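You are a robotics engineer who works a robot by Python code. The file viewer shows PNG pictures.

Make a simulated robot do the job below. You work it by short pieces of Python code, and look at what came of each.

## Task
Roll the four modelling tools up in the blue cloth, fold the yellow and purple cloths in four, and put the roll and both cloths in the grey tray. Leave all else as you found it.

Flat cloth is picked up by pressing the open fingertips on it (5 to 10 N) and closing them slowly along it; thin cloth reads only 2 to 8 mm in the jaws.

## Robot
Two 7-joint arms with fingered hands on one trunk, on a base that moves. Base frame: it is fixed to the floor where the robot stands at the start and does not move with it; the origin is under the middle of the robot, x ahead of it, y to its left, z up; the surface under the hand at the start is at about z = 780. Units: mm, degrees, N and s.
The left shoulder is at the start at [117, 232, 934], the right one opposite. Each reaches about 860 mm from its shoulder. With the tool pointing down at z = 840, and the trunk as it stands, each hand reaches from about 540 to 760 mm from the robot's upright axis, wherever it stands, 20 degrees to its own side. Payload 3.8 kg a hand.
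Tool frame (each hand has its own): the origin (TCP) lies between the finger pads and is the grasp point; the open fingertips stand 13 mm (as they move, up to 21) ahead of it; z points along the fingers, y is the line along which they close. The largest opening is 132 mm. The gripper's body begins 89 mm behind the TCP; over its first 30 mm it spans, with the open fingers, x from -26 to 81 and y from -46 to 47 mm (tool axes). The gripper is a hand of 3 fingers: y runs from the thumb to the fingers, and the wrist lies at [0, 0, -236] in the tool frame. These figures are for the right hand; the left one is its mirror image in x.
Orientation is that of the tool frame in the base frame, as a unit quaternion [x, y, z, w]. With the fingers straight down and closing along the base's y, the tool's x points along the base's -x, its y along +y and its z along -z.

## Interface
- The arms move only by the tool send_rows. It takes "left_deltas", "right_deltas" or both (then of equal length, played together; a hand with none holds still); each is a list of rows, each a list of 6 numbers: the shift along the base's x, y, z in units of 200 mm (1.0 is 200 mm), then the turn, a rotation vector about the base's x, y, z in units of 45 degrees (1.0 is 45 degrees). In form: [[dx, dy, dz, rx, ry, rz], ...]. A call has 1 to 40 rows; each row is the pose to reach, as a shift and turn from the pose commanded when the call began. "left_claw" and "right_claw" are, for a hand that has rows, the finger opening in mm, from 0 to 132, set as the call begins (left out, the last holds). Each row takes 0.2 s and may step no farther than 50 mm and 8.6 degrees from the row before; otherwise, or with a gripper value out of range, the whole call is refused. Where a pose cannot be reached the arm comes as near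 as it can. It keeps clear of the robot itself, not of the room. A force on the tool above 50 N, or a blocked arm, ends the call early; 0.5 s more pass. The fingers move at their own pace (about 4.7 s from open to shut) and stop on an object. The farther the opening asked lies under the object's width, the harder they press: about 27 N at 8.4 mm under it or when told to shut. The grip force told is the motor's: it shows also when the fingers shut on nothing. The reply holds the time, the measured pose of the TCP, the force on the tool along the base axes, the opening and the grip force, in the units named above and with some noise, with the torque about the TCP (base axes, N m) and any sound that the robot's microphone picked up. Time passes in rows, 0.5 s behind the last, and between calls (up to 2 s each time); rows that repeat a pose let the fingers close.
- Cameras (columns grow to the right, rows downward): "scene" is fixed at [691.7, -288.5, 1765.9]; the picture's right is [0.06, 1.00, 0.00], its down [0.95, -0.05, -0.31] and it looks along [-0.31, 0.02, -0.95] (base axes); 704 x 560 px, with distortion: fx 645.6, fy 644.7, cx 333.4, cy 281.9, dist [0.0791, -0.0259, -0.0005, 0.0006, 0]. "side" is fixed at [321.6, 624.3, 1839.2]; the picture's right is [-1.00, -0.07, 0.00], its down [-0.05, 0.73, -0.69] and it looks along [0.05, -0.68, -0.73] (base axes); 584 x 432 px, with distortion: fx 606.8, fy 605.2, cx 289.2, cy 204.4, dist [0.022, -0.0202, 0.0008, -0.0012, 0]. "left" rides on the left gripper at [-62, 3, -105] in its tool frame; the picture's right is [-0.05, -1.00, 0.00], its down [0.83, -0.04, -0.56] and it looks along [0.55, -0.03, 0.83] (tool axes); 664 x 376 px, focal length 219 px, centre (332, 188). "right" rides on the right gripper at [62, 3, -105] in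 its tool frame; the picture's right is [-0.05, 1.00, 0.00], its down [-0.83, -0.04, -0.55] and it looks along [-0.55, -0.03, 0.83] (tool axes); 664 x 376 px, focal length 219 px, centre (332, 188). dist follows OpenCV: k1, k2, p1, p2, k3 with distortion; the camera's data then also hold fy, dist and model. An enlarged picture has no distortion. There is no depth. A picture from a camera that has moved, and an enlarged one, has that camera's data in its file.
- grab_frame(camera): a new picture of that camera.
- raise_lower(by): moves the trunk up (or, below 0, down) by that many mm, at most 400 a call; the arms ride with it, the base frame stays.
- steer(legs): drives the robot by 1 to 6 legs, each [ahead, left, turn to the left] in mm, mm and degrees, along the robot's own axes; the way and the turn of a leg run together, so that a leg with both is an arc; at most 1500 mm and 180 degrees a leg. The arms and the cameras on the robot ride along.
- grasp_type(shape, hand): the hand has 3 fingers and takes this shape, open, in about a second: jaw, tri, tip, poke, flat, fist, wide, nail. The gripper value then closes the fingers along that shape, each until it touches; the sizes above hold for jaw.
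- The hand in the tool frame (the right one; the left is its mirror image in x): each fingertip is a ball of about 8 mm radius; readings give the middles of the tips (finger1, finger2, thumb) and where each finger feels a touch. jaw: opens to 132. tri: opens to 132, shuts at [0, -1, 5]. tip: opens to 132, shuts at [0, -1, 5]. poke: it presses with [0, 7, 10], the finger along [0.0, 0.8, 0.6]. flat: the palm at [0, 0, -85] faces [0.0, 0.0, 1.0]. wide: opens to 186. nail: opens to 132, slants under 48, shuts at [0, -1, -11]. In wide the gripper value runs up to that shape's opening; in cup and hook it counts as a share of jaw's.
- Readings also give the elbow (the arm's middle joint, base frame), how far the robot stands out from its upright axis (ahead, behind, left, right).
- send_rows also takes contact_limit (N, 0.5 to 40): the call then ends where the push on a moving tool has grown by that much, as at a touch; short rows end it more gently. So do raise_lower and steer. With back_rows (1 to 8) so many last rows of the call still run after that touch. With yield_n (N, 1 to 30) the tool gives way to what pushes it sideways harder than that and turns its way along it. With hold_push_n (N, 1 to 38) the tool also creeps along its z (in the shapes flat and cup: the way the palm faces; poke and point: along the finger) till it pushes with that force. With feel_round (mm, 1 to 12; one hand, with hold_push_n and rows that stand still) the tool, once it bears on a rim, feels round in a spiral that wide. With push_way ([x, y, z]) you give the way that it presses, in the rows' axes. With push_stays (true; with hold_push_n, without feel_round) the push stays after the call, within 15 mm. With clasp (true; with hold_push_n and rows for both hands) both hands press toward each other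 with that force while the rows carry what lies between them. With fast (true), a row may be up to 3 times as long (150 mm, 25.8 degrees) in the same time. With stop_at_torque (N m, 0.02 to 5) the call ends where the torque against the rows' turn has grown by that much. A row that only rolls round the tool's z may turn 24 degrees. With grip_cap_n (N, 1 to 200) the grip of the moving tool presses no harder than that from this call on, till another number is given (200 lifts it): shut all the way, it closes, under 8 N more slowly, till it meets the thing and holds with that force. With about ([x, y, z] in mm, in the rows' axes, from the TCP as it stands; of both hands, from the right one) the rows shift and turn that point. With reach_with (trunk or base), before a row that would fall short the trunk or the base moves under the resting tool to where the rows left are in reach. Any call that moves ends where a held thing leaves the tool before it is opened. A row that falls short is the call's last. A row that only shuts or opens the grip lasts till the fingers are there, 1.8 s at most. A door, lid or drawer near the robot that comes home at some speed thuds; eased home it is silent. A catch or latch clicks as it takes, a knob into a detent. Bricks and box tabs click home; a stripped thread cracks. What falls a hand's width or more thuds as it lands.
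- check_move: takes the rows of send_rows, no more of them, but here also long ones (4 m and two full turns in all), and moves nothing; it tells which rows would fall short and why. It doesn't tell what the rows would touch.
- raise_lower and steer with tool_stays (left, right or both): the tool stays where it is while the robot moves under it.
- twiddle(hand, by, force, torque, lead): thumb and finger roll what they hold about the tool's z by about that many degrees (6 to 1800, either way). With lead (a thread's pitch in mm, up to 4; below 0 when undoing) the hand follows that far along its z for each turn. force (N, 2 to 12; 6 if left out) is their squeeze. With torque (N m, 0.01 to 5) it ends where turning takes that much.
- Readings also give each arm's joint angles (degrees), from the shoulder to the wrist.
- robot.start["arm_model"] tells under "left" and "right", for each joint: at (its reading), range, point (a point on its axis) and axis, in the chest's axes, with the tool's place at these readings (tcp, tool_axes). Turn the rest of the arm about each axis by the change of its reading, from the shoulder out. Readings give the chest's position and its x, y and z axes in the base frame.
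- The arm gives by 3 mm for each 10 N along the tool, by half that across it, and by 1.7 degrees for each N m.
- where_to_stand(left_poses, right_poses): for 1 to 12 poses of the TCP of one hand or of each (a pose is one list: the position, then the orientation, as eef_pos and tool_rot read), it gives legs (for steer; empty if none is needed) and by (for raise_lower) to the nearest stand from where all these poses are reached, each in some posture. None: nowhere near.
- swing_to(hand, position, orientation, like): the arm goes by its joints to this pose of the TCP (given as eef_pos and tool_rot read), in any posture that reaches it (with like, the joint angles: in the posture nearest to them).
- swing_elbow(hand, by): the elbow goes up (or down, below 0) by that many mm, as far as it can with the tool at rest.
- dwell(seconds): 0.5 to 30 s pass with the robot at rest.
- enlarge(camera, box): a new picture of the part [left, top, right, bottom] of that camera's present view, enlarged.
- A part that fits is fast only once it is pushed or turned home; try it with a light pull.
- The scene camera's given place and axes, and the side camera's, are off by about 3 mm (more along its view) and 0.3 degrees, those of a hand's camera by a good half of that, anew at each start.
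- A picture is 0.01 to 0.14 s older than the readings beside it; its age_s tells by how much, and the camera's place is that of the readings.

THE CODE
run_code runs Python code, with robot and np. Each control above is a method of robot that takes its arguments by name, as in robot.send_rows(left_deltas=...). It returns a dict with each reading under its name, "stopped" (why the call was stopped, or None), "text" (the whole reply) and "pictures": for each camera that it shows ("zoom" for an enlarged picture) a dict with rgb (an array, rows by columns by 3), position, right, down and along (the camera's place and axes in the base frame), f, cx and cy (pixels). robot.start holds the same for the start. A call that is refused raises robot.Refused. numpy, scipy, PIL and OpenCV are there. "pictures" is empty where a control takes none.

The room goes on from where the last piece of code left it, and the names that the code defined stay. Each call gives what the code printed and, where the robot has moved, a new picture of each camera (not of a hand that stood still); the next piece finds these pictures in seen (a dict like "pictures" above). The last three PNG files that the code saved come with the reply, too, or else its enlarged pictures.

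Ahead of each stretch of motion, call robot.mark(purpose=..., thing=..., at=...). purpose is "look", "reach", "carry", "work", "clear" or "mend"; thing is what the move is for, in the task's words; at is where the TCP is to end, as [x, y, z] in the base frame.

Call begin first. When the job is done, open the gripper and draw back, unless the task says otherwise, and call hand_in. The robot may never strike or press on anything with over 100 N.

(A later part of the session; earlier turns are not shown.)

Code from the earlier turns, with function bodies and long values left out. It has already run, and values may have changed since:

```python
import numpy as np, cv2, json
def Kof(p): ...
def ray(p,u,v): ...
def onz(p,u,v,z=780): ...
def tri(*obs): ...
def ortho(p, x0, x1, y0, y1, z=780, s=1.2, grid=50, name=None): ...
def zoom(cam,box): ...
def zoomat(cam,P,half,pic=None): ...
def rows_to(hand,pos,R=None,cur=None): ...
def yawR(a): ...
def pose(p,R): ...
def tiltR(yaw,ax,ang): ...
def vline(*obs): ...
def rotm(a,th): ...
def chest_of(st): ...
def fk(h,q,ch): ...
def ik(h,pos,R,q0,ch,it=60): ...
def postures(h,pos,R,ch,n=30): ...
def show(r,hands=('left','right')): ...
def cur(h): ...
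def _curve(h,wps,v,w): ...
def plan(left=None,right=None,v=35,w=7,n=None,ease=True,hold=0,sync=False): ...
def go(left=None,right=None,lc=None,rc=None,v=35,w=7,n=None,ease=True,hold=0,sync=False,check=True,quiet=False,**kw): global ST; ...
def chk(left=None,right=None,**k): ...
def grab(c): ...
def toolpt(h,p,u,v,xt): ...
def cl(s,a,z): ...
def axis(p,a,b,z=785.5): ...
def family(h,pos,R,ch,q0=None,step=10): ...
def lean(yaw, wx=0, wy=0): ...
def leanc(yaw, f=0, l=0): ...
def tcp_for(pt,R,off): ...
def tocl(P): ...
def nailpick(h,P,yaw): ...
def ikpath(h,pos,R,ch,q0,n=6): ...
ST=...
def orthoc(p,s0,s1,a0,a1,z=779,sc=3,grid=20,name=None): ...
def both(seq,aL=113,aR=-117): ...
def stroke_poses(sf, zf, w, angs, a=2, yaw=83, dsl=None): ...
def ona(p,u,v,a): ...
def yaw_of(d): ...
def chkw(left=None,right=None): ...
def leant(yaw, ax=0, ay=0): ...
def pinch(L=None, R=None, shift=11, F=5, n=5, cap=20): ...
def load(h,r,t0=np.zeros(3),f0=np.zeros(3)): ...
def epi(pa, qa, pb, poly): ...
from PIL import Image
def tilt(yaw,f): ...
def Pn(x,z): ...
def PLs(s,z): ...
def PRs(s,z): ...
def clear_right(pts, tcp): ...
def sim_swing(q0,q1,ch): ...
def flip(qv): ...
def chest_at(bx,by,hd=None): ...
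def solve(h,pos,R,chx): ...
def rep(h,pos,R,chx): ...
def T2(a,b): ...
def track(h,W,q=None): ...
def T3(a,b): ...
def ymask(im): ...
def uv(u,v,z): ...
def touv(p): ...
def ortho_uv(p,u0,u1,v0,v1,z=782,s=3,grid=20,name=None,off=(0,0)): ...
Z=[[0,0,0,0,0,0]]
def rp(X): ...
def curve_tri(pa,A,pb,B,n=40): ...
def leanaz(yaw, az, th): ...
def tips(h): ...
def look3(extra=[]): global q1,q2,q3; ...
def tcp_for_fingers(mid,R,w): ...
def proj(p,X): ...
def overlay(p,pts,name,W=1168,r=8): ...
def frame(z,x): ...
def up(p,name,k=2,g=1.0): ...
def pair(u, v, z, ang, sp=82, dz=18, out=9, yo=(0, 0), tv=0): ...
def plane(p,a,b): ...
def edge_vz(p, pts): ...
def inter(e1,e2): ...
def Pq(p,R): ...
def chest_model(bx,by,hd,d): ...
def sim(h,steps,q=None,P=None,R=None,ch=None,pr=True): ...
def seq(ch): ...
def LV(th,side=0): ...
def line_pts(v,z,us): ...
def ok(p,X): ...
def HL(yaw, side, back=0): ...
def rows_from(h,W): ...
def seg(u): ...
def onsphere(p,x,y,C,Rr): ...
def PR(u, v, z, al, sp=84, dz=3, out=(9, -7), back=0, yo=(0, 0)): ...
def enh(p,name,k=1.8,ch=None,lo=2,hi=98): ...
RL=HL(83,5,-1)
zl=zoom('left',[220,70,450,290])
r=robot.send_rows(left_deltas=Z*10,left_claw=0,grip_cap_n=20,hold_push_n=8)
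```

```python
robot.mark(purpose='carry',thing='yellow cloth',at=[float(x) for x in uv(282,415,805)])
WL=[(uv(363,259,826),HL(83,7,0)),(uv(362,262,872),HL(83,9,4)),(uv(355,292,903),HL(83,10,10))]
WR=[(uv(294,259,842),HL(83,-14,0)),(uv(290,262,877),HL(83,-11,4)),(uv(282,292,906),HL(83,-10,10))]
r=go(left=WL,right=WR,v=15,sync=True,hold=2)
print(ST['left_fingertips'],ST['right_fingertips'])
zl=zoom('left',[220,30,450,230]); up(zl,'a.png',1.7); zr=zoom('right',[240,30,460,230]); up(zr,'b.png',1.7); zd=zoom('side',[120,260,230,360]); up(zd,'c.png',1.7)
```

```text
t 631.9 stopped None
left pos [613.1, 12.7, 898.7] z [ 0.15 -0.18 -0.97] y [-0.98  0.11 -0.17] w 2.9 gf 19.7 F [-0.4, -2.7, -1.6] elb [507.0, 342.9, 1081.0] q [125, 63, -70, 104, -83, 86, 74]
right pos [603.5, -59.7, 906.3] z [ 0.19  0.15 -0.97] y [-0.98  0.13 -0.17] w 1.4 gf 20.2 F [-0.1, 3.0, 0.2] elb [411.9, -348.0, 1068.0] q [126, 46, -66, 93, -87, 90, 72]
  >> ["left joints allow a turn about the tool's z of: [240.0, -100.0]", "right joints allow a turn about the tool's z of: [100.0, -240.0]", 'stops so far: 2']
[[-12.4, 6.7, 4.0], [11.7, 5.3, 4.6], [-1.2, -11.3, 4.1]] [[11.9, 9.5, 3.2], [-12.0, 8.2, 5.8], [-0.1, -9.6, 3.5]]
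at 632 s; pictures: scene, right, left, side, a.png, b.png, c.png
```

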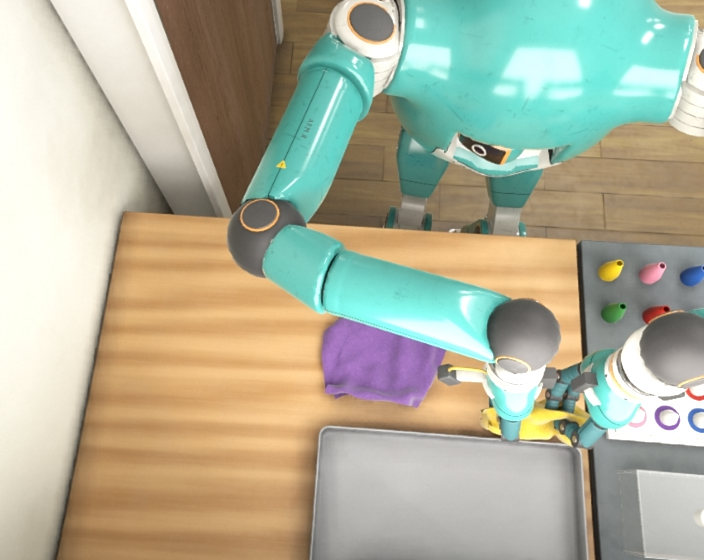

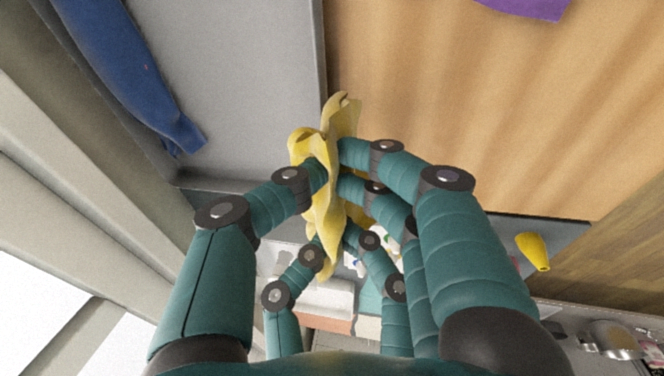

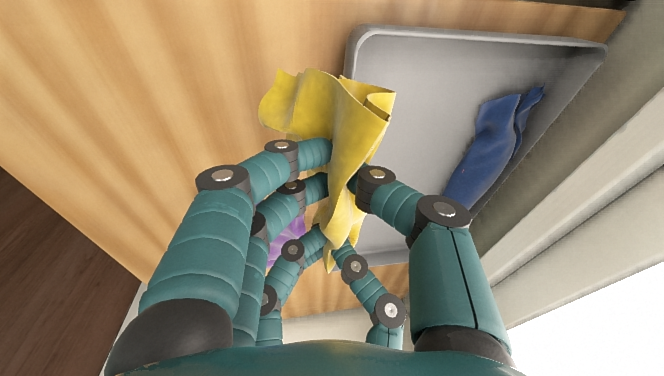

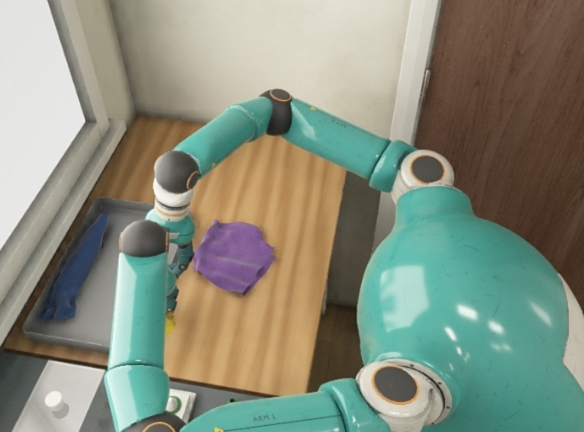

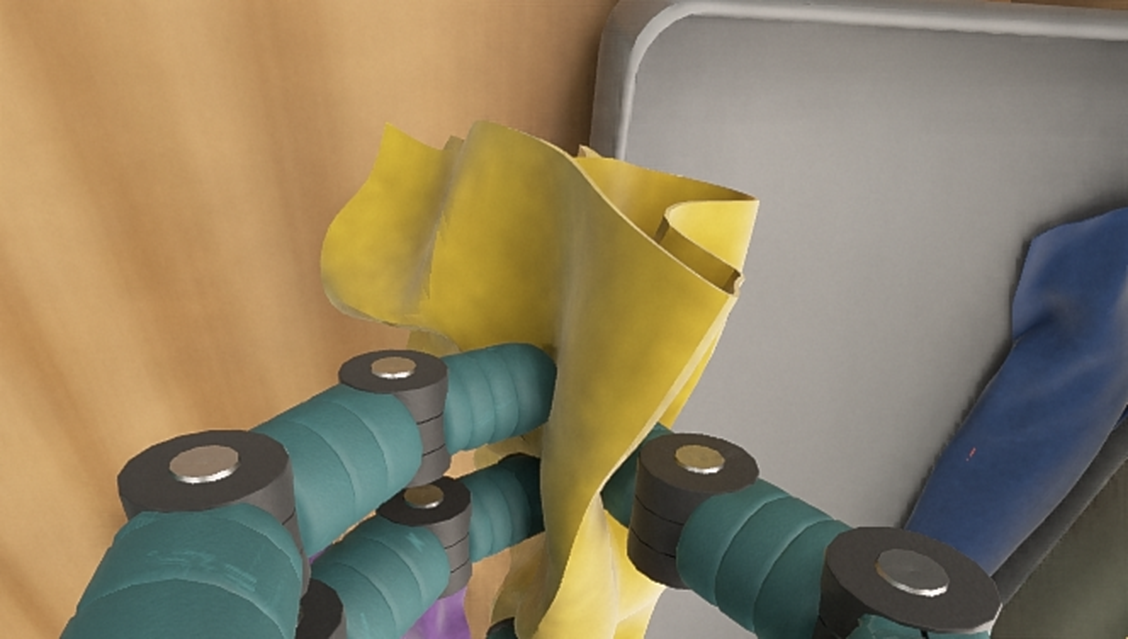

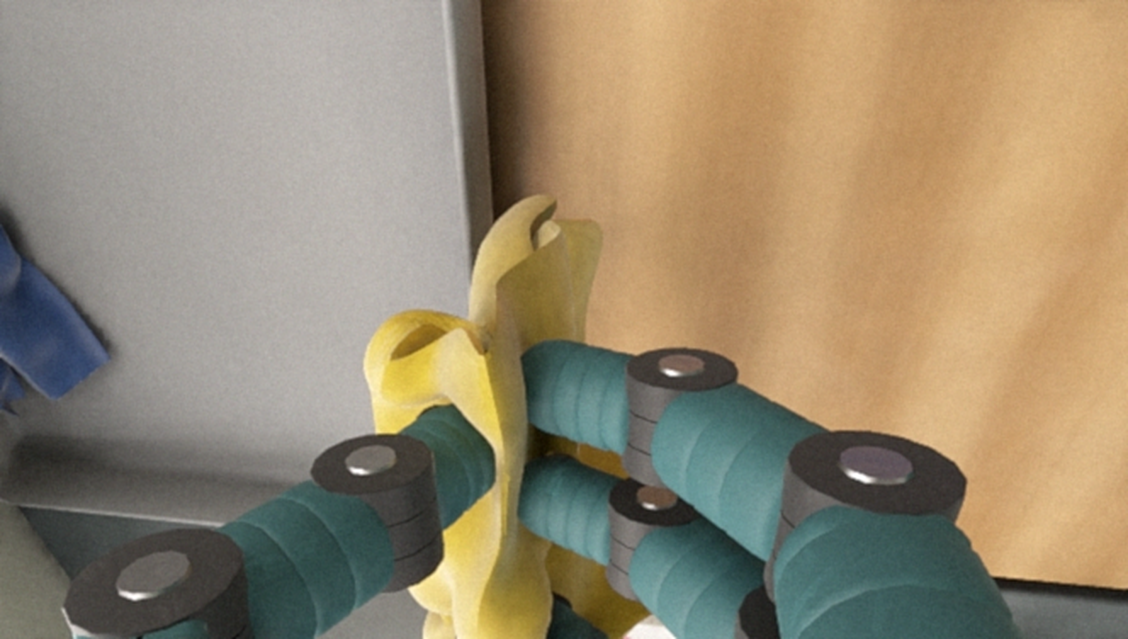

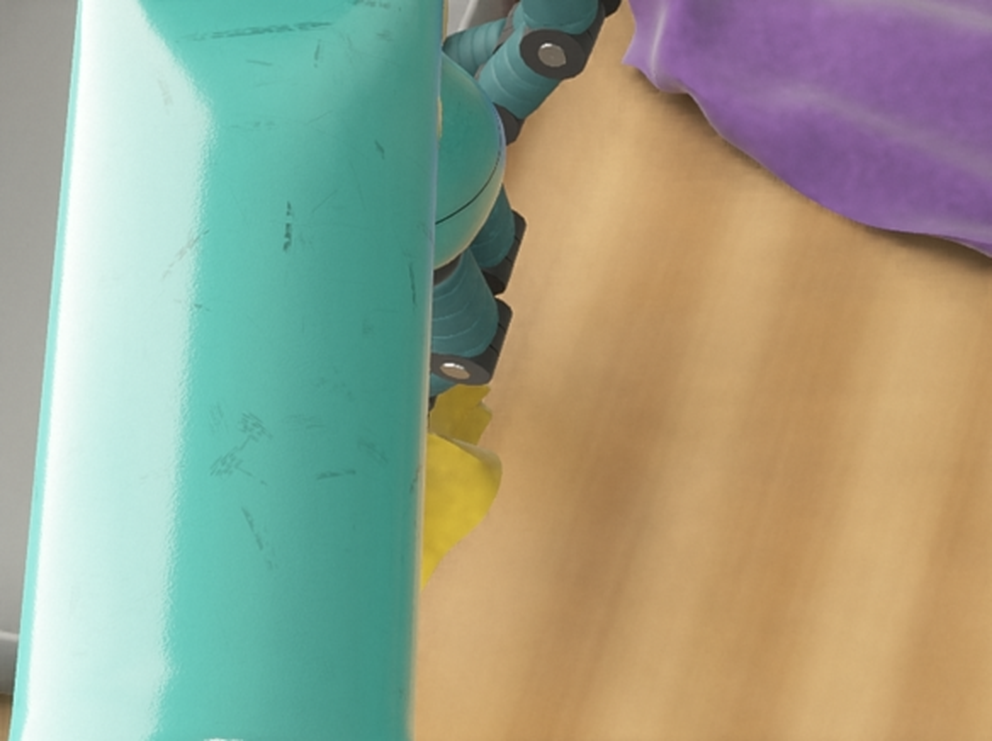

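```python
path=[(320,909,11),(346,899,12),(361,873,12),(381,858,12),(402,843,13),(419,826,14),(426,813,14),(426,804,14)]
WL=[(uv(353,v_,z_-4),HL(83,10,b)) for v_,z_,b in path]; WR=[(uv(283,v_,z_),HL(83,-10,b)) for v_,z_,b in path]
track('right',WR[-1:])
r=go(left=WL,right=WR,v=13,sync=True,hold=1)
print(ST['left_fingertips'],ST['right_fingertips'])
zl=zoom('left',[150,30,470,250]); up(zl,'a.png',1.7); zr=zoom('right',[220,30,540,250]); up(zr,'b.png',1.7); zd=zoom('side',[50,260,180,370]); up(zd,'c.png',1.7)
```

```text
r [736. -76. 804.] err 0.1 [119, 33, -71, 61, -96, 77, 50] elb [ 437. -289. 1012.] clr 239
t 635.9 stopped None
left pos [744.3, -6.3, 800.4] z [ 0.22 -0.2  -0.96] y [-0.97  0.09 -0.24] w 2.9 gf 20.5 F [-0.3, -1.4, 0.2] elb [528.0, 289.9, 1024.1] q [117, 51, -75, 76, -93, 74, 56]
right pos [736.3, -76.5, 804.5] z [ 0.27  0.14 -0.95] y [-0.96  0.14 -0.25] w 1.8 gf 20.0 F [-0.8, 1.3, 2.7] elb [436.0, -291.1, 1011.0] q [119, 33, -71, 61, -96, 77, 50]
  >> ["left joints allow a turn about the tool's z of: [220.0, -110.0]", "right joints allow a turn about the tool's z of: [120.0, -220.0]", 'stops so far: 2']
[[-12.4, 6.7, 4.0], [11.7, 5.3, 4.6], [-1.2, -11.3, 4.1]] [[11.9, 9.5, 3.2], [-12.0, 8.2, 5.8], [-0.1, -9.6, 3.5]]
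at 636 s; pictures: scene, right, left, side, a.png, b.png, c.png
```

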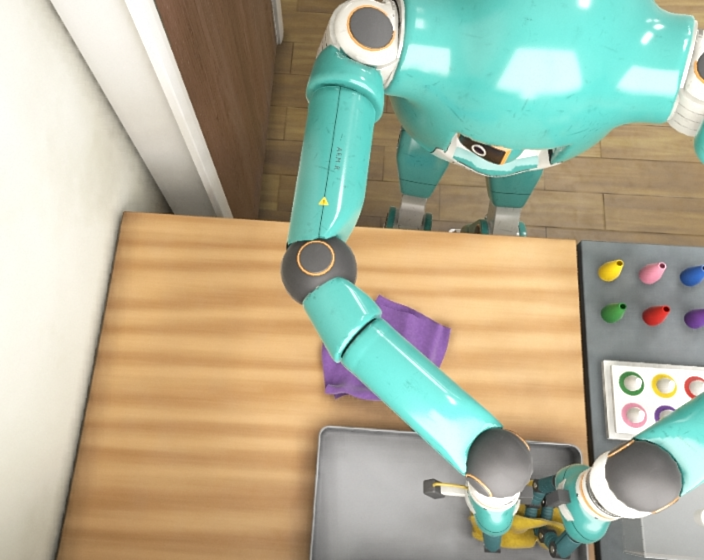

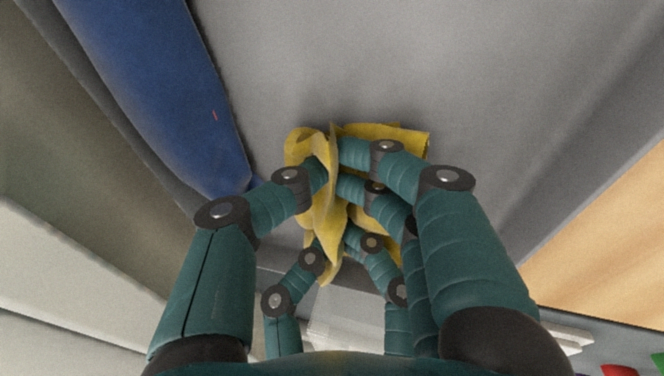

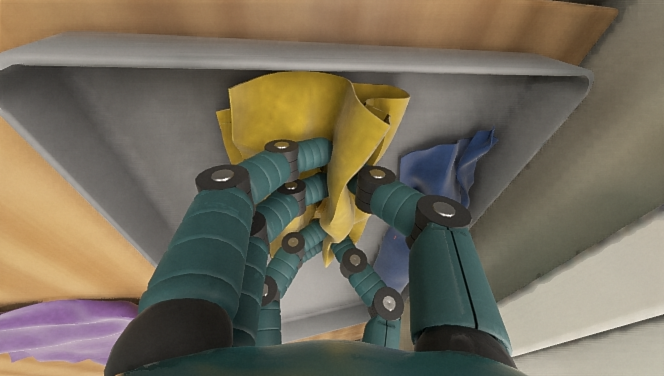

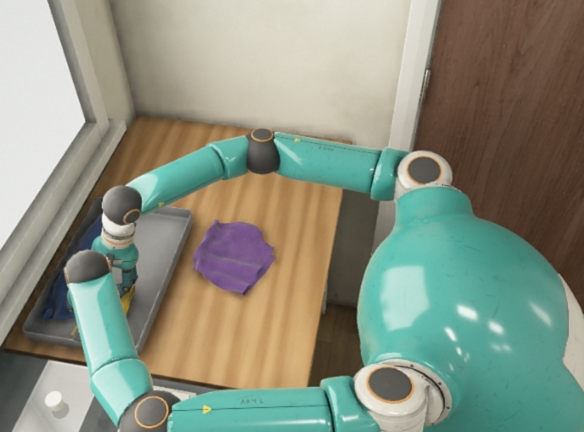

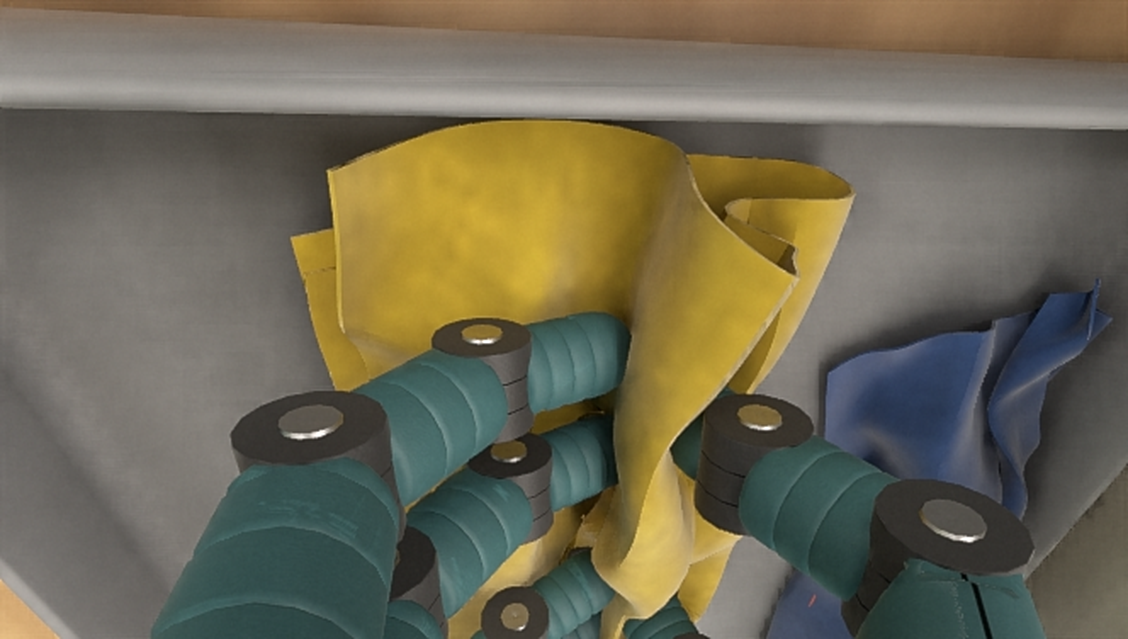

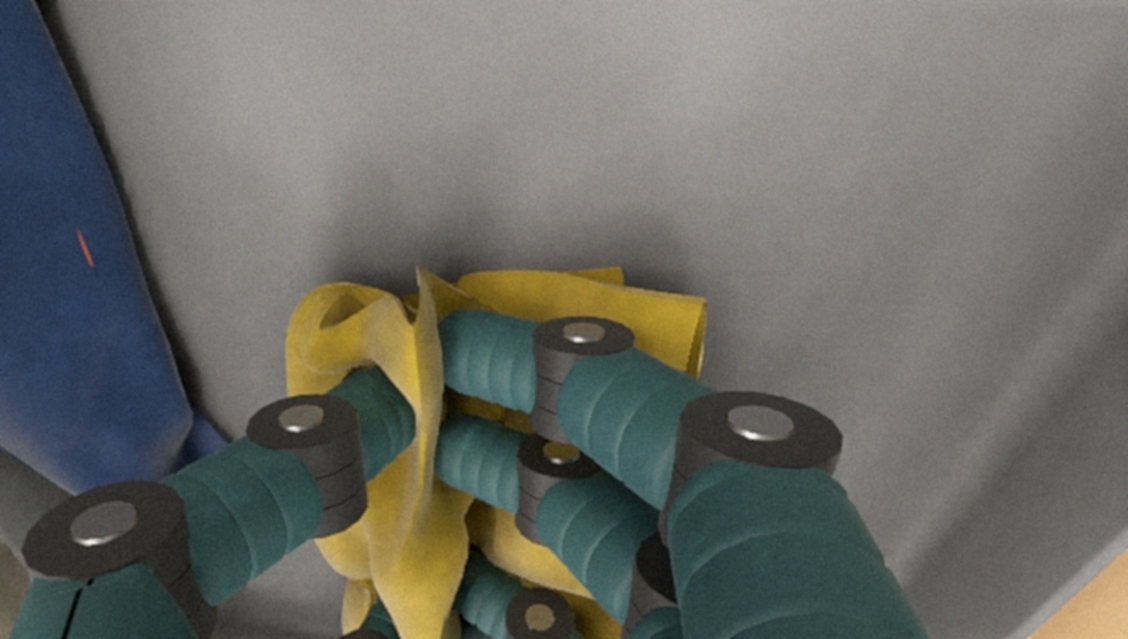

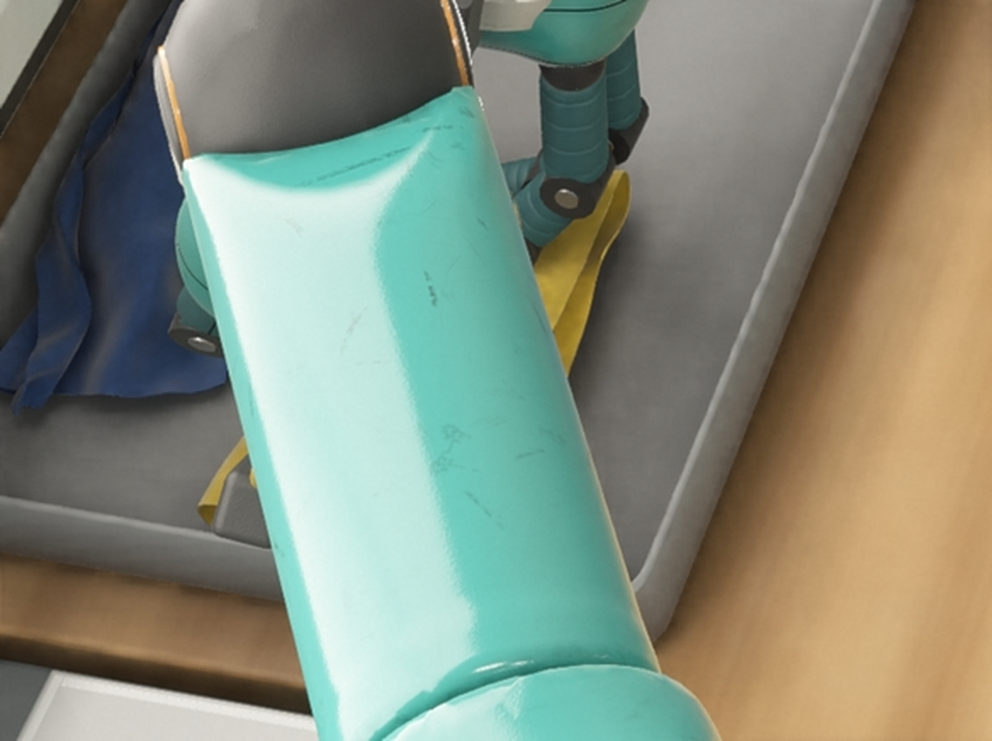

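```python
zr2=zoom('right',[315,105,445,175]); up(zr2,'a.png',1.9)
a=ortho_uv(zr,230,330,330,470,z=785,s=4.5,grid=10); b=ortho_uv(zl,320,420,330,470,z=785,s=4.5,grid=10)
Image.fromarray(np.hstack([a,b])).save('b.png')
up(zoom('scene',[460,460,590,560]),'c.png',1.6)
```

```text
at 636 s; pictures: a.png, b.png, c.png
```

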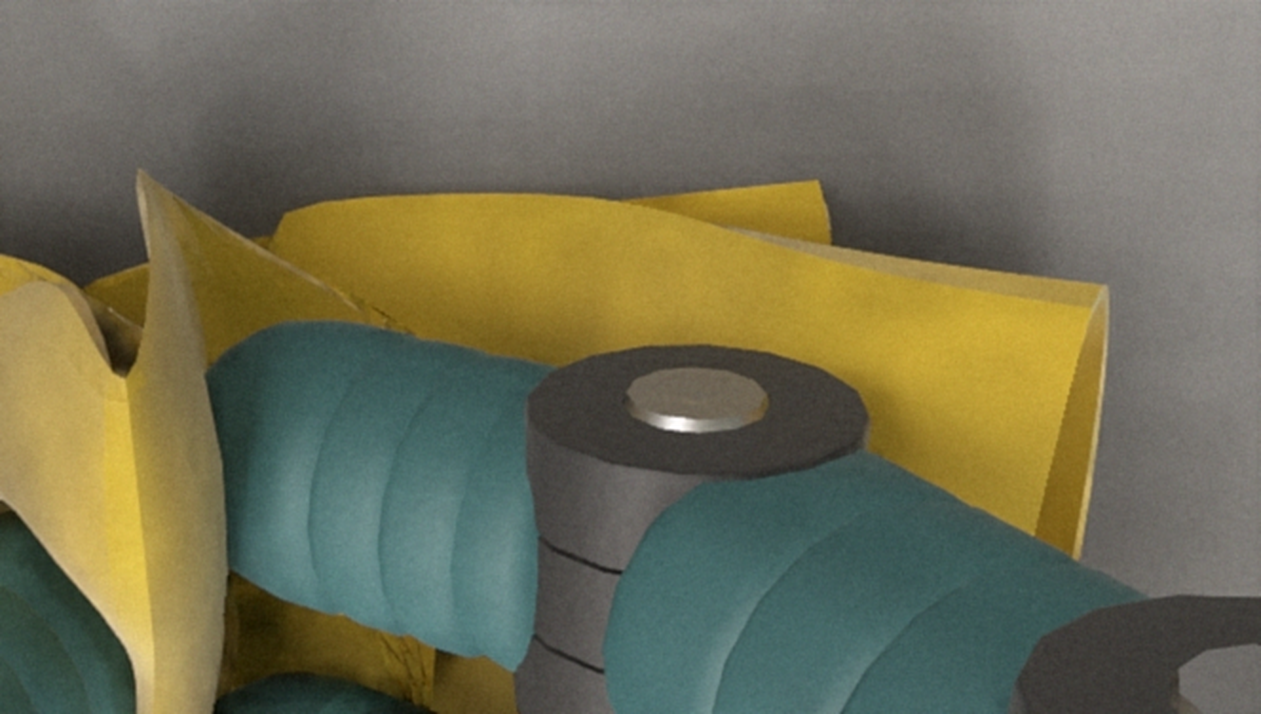

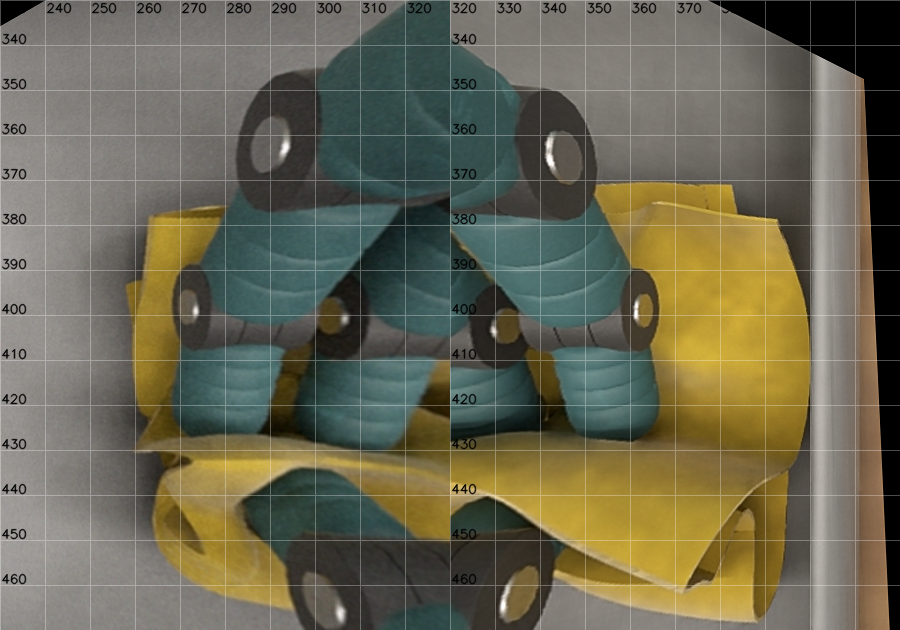

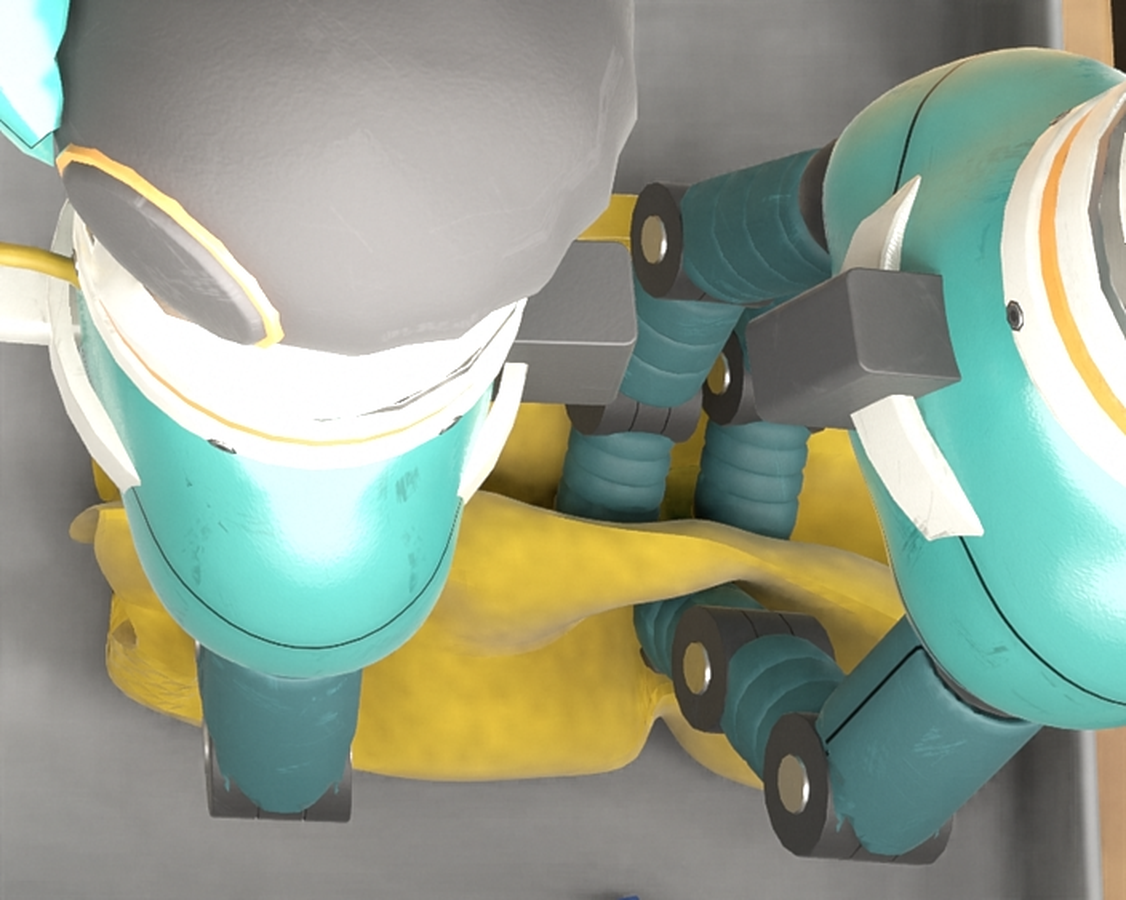

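```python
robot.mark(purpose='mend',thing='yellow cloth',at=[float(x) for x in uv(283,414,815)])
up_=[(424,828,12,0,5),(395,862,9,0,8),(352,880,5,0,11)]
dn=[(349,872,4,1,11),(364,860,3,3,11),(386,846,3,7,10),(404,831,3,10,9),(414,816,3,12,8)]
def LR(path): return [(uv(352,v_-dv,z_-dz),HL(85,10,b)) for v_,z_,b,dv,dz in path],[(uv(283,v_,z_),HL(85,-10,b)) for v_,z_,b,dv,dz in path]
WL,WR=LR(up_); WL2,WR2=LR(dn)
track('left',WL2[-1:]); track('right',WR2[-1:])
if chkw(WL+WL2,WR+WR2):
    r=go(left=WL,right=WR,v=16,sync=True,hold=1,quiet=True)
    zl0=zoom('left',[200,30,470,230]); zr0=zoom('right',[240,30,480,230]); up(zl0,'a.png',1.5); up(zr0,'b.png',1.5); show(r)
```

```text
l [721.  -4. 808.] err 0.0 [118, 49, -74, 69, -84, 83, 53] elb [ 530.  274. 1027.] 
r [724. -74. 816.] err 0.0 [123, 26, -69, 43, -88, 87, 38] elb [ 443. -249. 1021.] clr 249
every row is in reach
t 638.2 stopped None
left pos [672.0, 2.7, 868.7] z [ 0.07 -0.18 -0.98] y [-0.99  0.08 -0.09] w 2.9 gf 19.8 F [-0.4, -0.3, -0.9] elb [520.0, 310.1, 1062.0] q [123, 56, -72, 86, -82, 85, 64]
right pos [663.0, -66.7, 879.0] z [ 0.1   0.16 -0.98] y [-0.99  0.1  -0.08] w 1.4 gf 19.9 F [-0.2, 1.0, -0.6] elb [429.2, -308.0, 1050.0] q [124, 38, -66, 70, -86, 91, 55]
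at 638 s; pictures: scene, right, left, side, a.png, b.png
```

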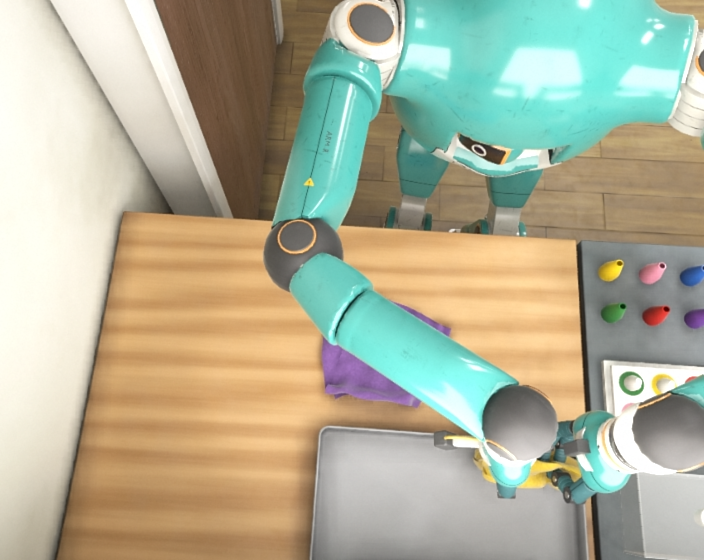

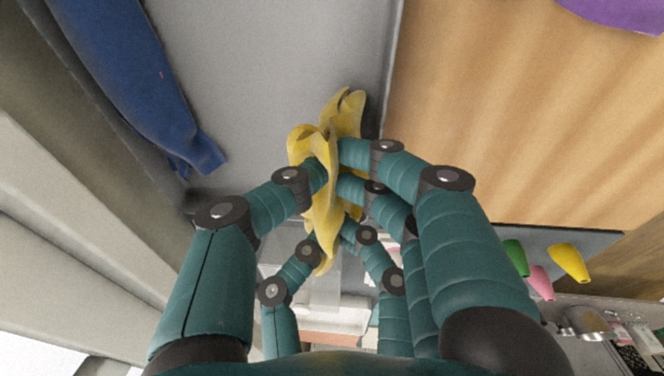

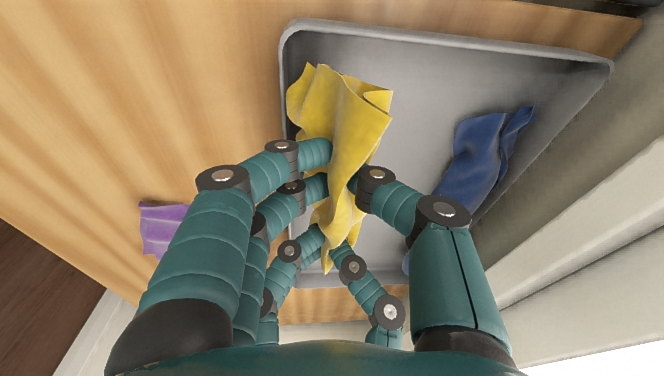

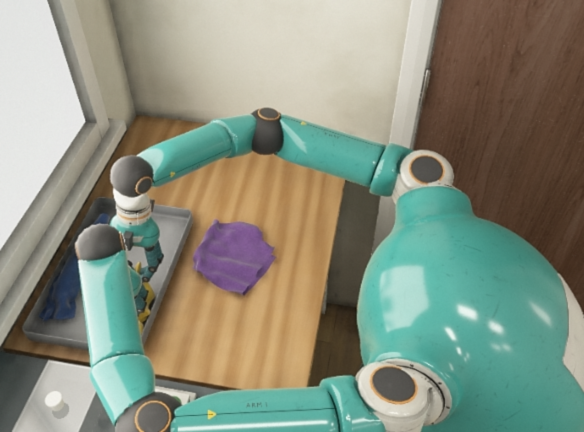

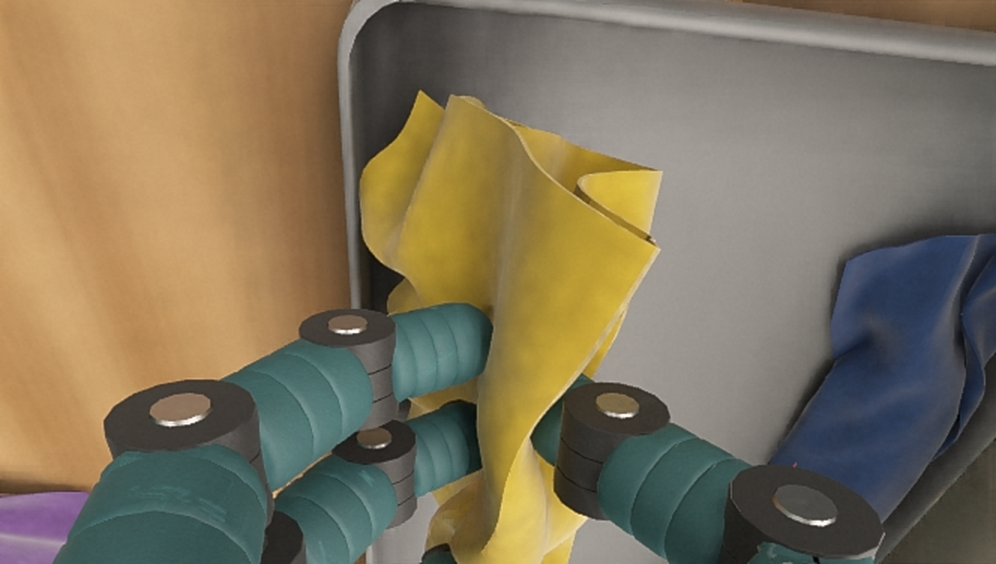

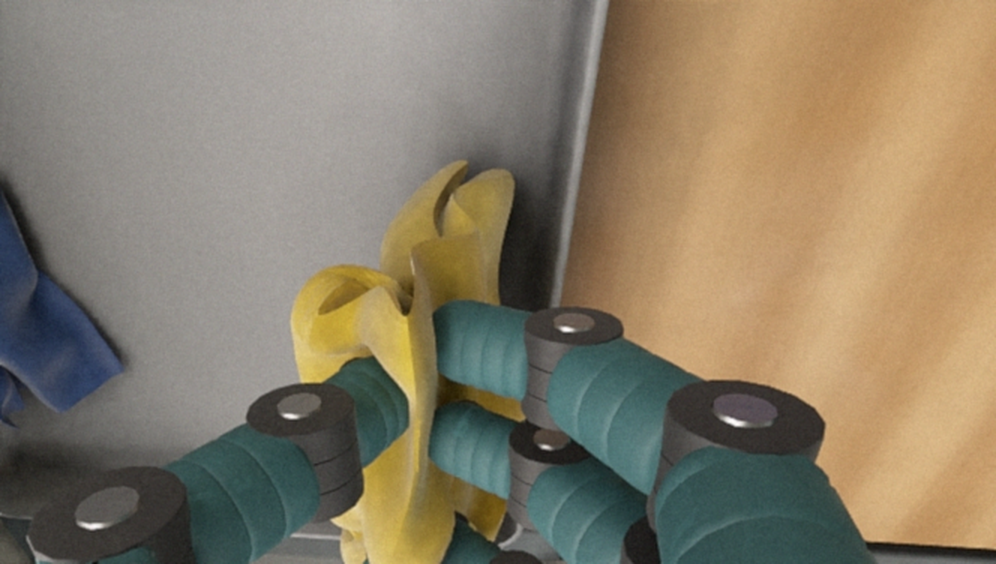

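```python
r=go(left=WL2,right=WR2,v=11,sync=True,hold=1)
zl=zoom('left',[150,30,470,250]); up(zl,'a.png',1.7); zr=zoom('right',[220,30,540,250]); up(zr,'b.png',1.7)
a=ortho_uv(zr,230,330,315,470,z=785,s=4.5,grid=10); b=ortho_uv(zl,320,420,315,470,z=785,s=4.5,grid=10)
Image.fromarray(np.hstack([a,b])).save('c.png')
```

```text
t 640.6 stopped None
left pos [720.7, -4.4, 807.8] z [ 0.04 -0.18 -0.98] y [-0.99  0.08 -0.06] w 2.9 gf 20.6 F [-0.4, -0.6, -0.4] elb [530.1, 276.1, 1028.0] q [118, 49, -74, 70, -84, 82, 53]
right pos [724.6, -74.1, 815.5] z [ 0.07  0.17 -0.98] y [-0.99  0.09 -0.06] w 1.4 gf 20.4 F [-0.5, 1.0, 0.3] elb [442.8, -252.0, 1021.2] q [122, 27, -69, 44, -88, 87, 38]
  >> ["left joints allow a turn about the tool's z of: [220.0, -120.0]", "right joints allow a turn about the tool's z of: [130.0, -210.0]", 'stops so far: 2']
at 641 s; pictures: scene, right, left, side, a.png, b.png, c.png
```

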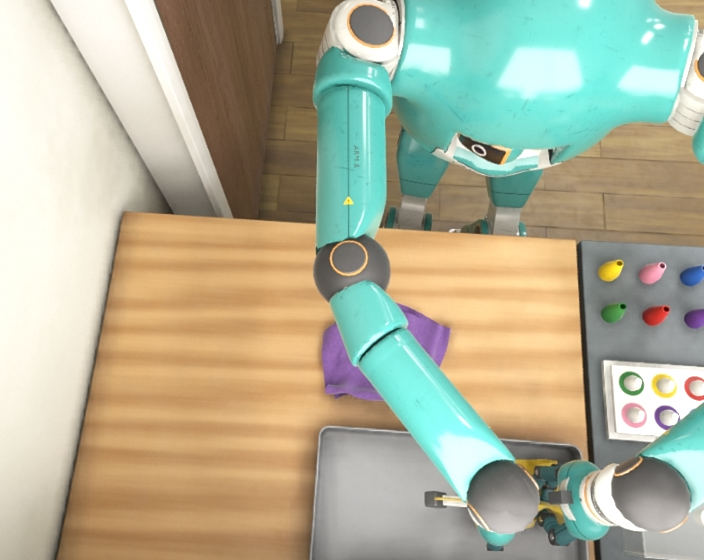

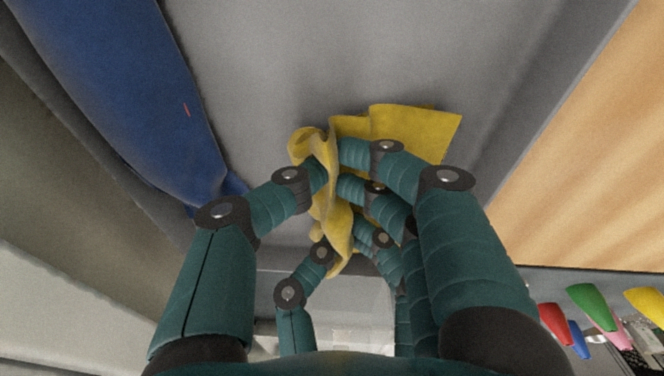

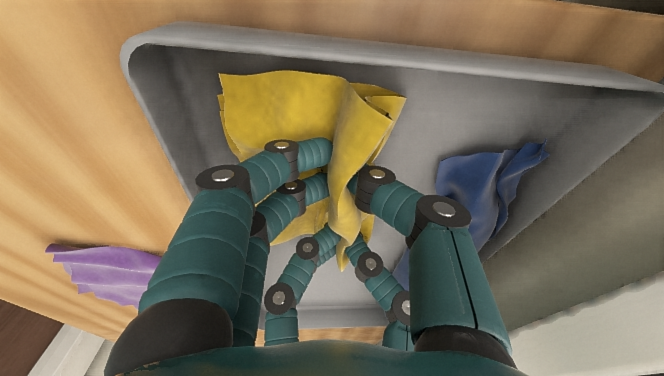

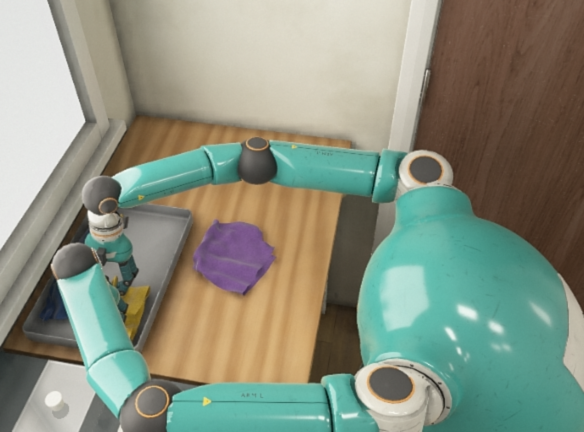

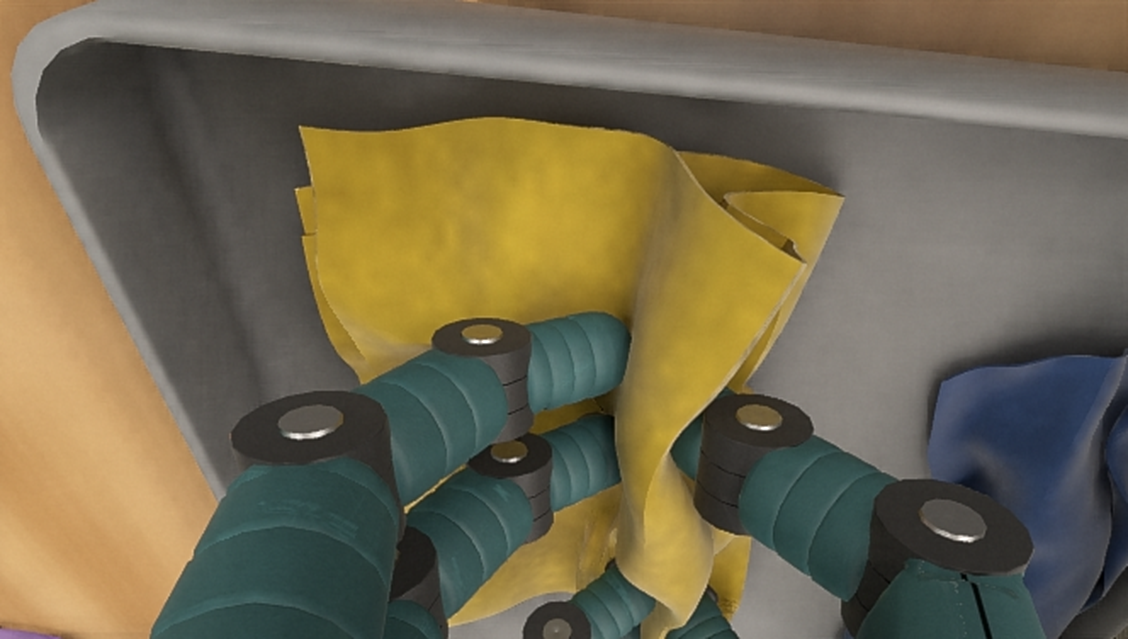

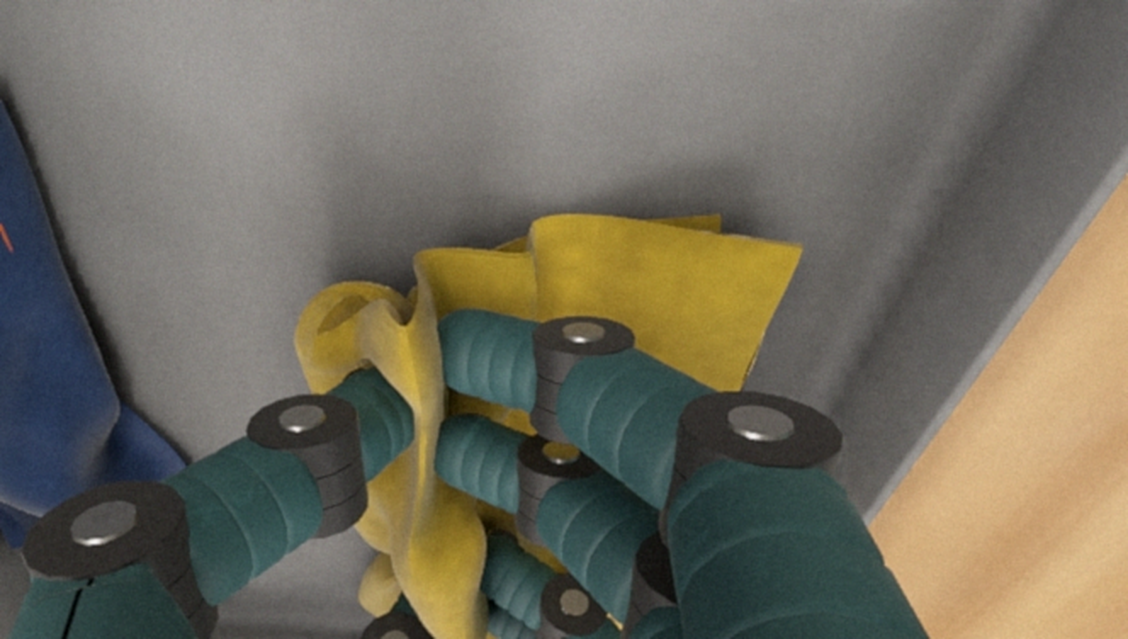

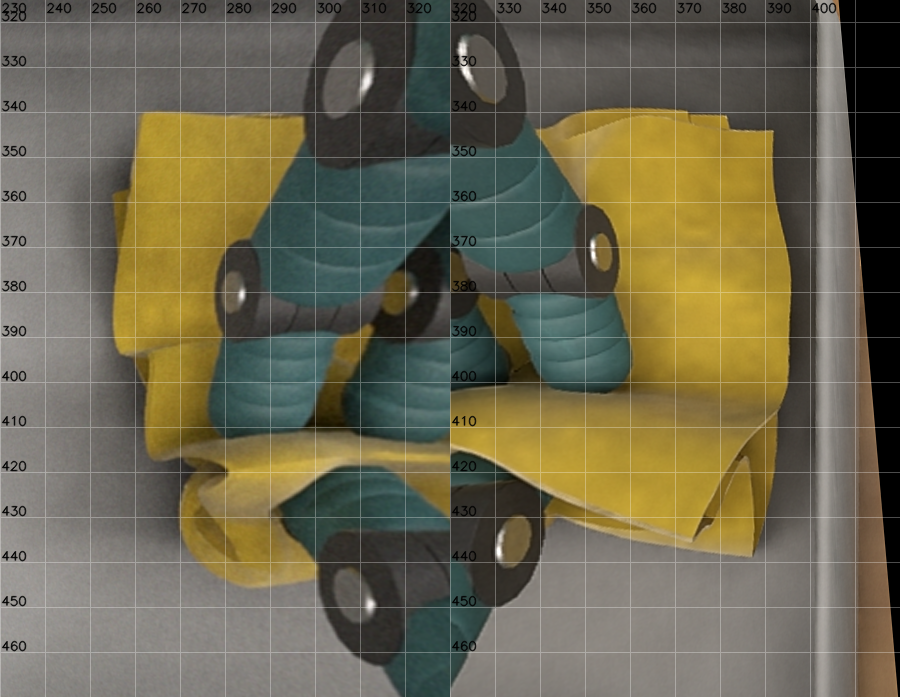

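```python
robot.mark(purpose='clear',thing='yellow cloth',at=[float(x) for x in uv(278,425,880)])
steps=[(2,1,3),(4,2,3),(7,2,4),(10,2,4),(13,2,5),(16,2,6),(19,3,7),(22,4,8),(25,8,9),(27,16,11),(27,30,13),(22,48,14),(12,64,14)]
WL=[(uv(352,402+s,808+h),HL(85,10,b)) for s,h,b in steps]; WR=[(uv(283,414+s,815+h*0.9),HL(85,-10,b)) for s,h,b in steps]
a=dict(left_deltas=rows_from('left',WL),right_deltas=rows_from('right',WR)); print(robot.check_move(**a)['text'][:200])
r=robot.send_rows(**a,left_claw=44,right_claw=44); ST.update(r); show(r)
zl=zoom('left',[190,60,470,250]); up(zl,'a.png',1.7); zr=zoom('right',[220,60,490,250]); up(zr,'b.png',1.7)
a=ortho_uv(zr,230,420,315,520,z=786,s=3.4,grid=20); b=ortho_uv(zl,230,420,315,520,z=786,s=3.4,grid=20)
Image.fromarray(np.hstack([a,b])).save('c.png')
```

```text
every row is in reach
left fingertips at the last pose, as now bent (base frame): [[729.0, 5.0, 864.0], [728.0, -18.0, 868.0], [745.0, -8.0, 871.0]]
right fingertips at the last pose, as now bent (bas
t 643.7 stopped None
left pos [733.3, -5.7, 872.5] z [ 0.22 -0.19 -0.96] y [-0.97  0.07 -0.23] w 43.9 gf 0.1 F [-0.3, -0.3, -0.6] elb [524.1, 290.9, 1059.8] q [123, 53, -73, 78, -89, 81, 59]
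right pos [736.2, -75.6, 873.0] z [ 0.25  0.15 -0.96] y [-0.97  0.11 -0.23] w 45.0 gf 0.0 F [-0.3, 0.5, -0.6] elb [435.9, -280.1, 1048.9] q [126, 33, -69, 57, -92, 83, 46]
at 644 s; pictures: scene, right, left, side, a.png, b.png, c.png
```

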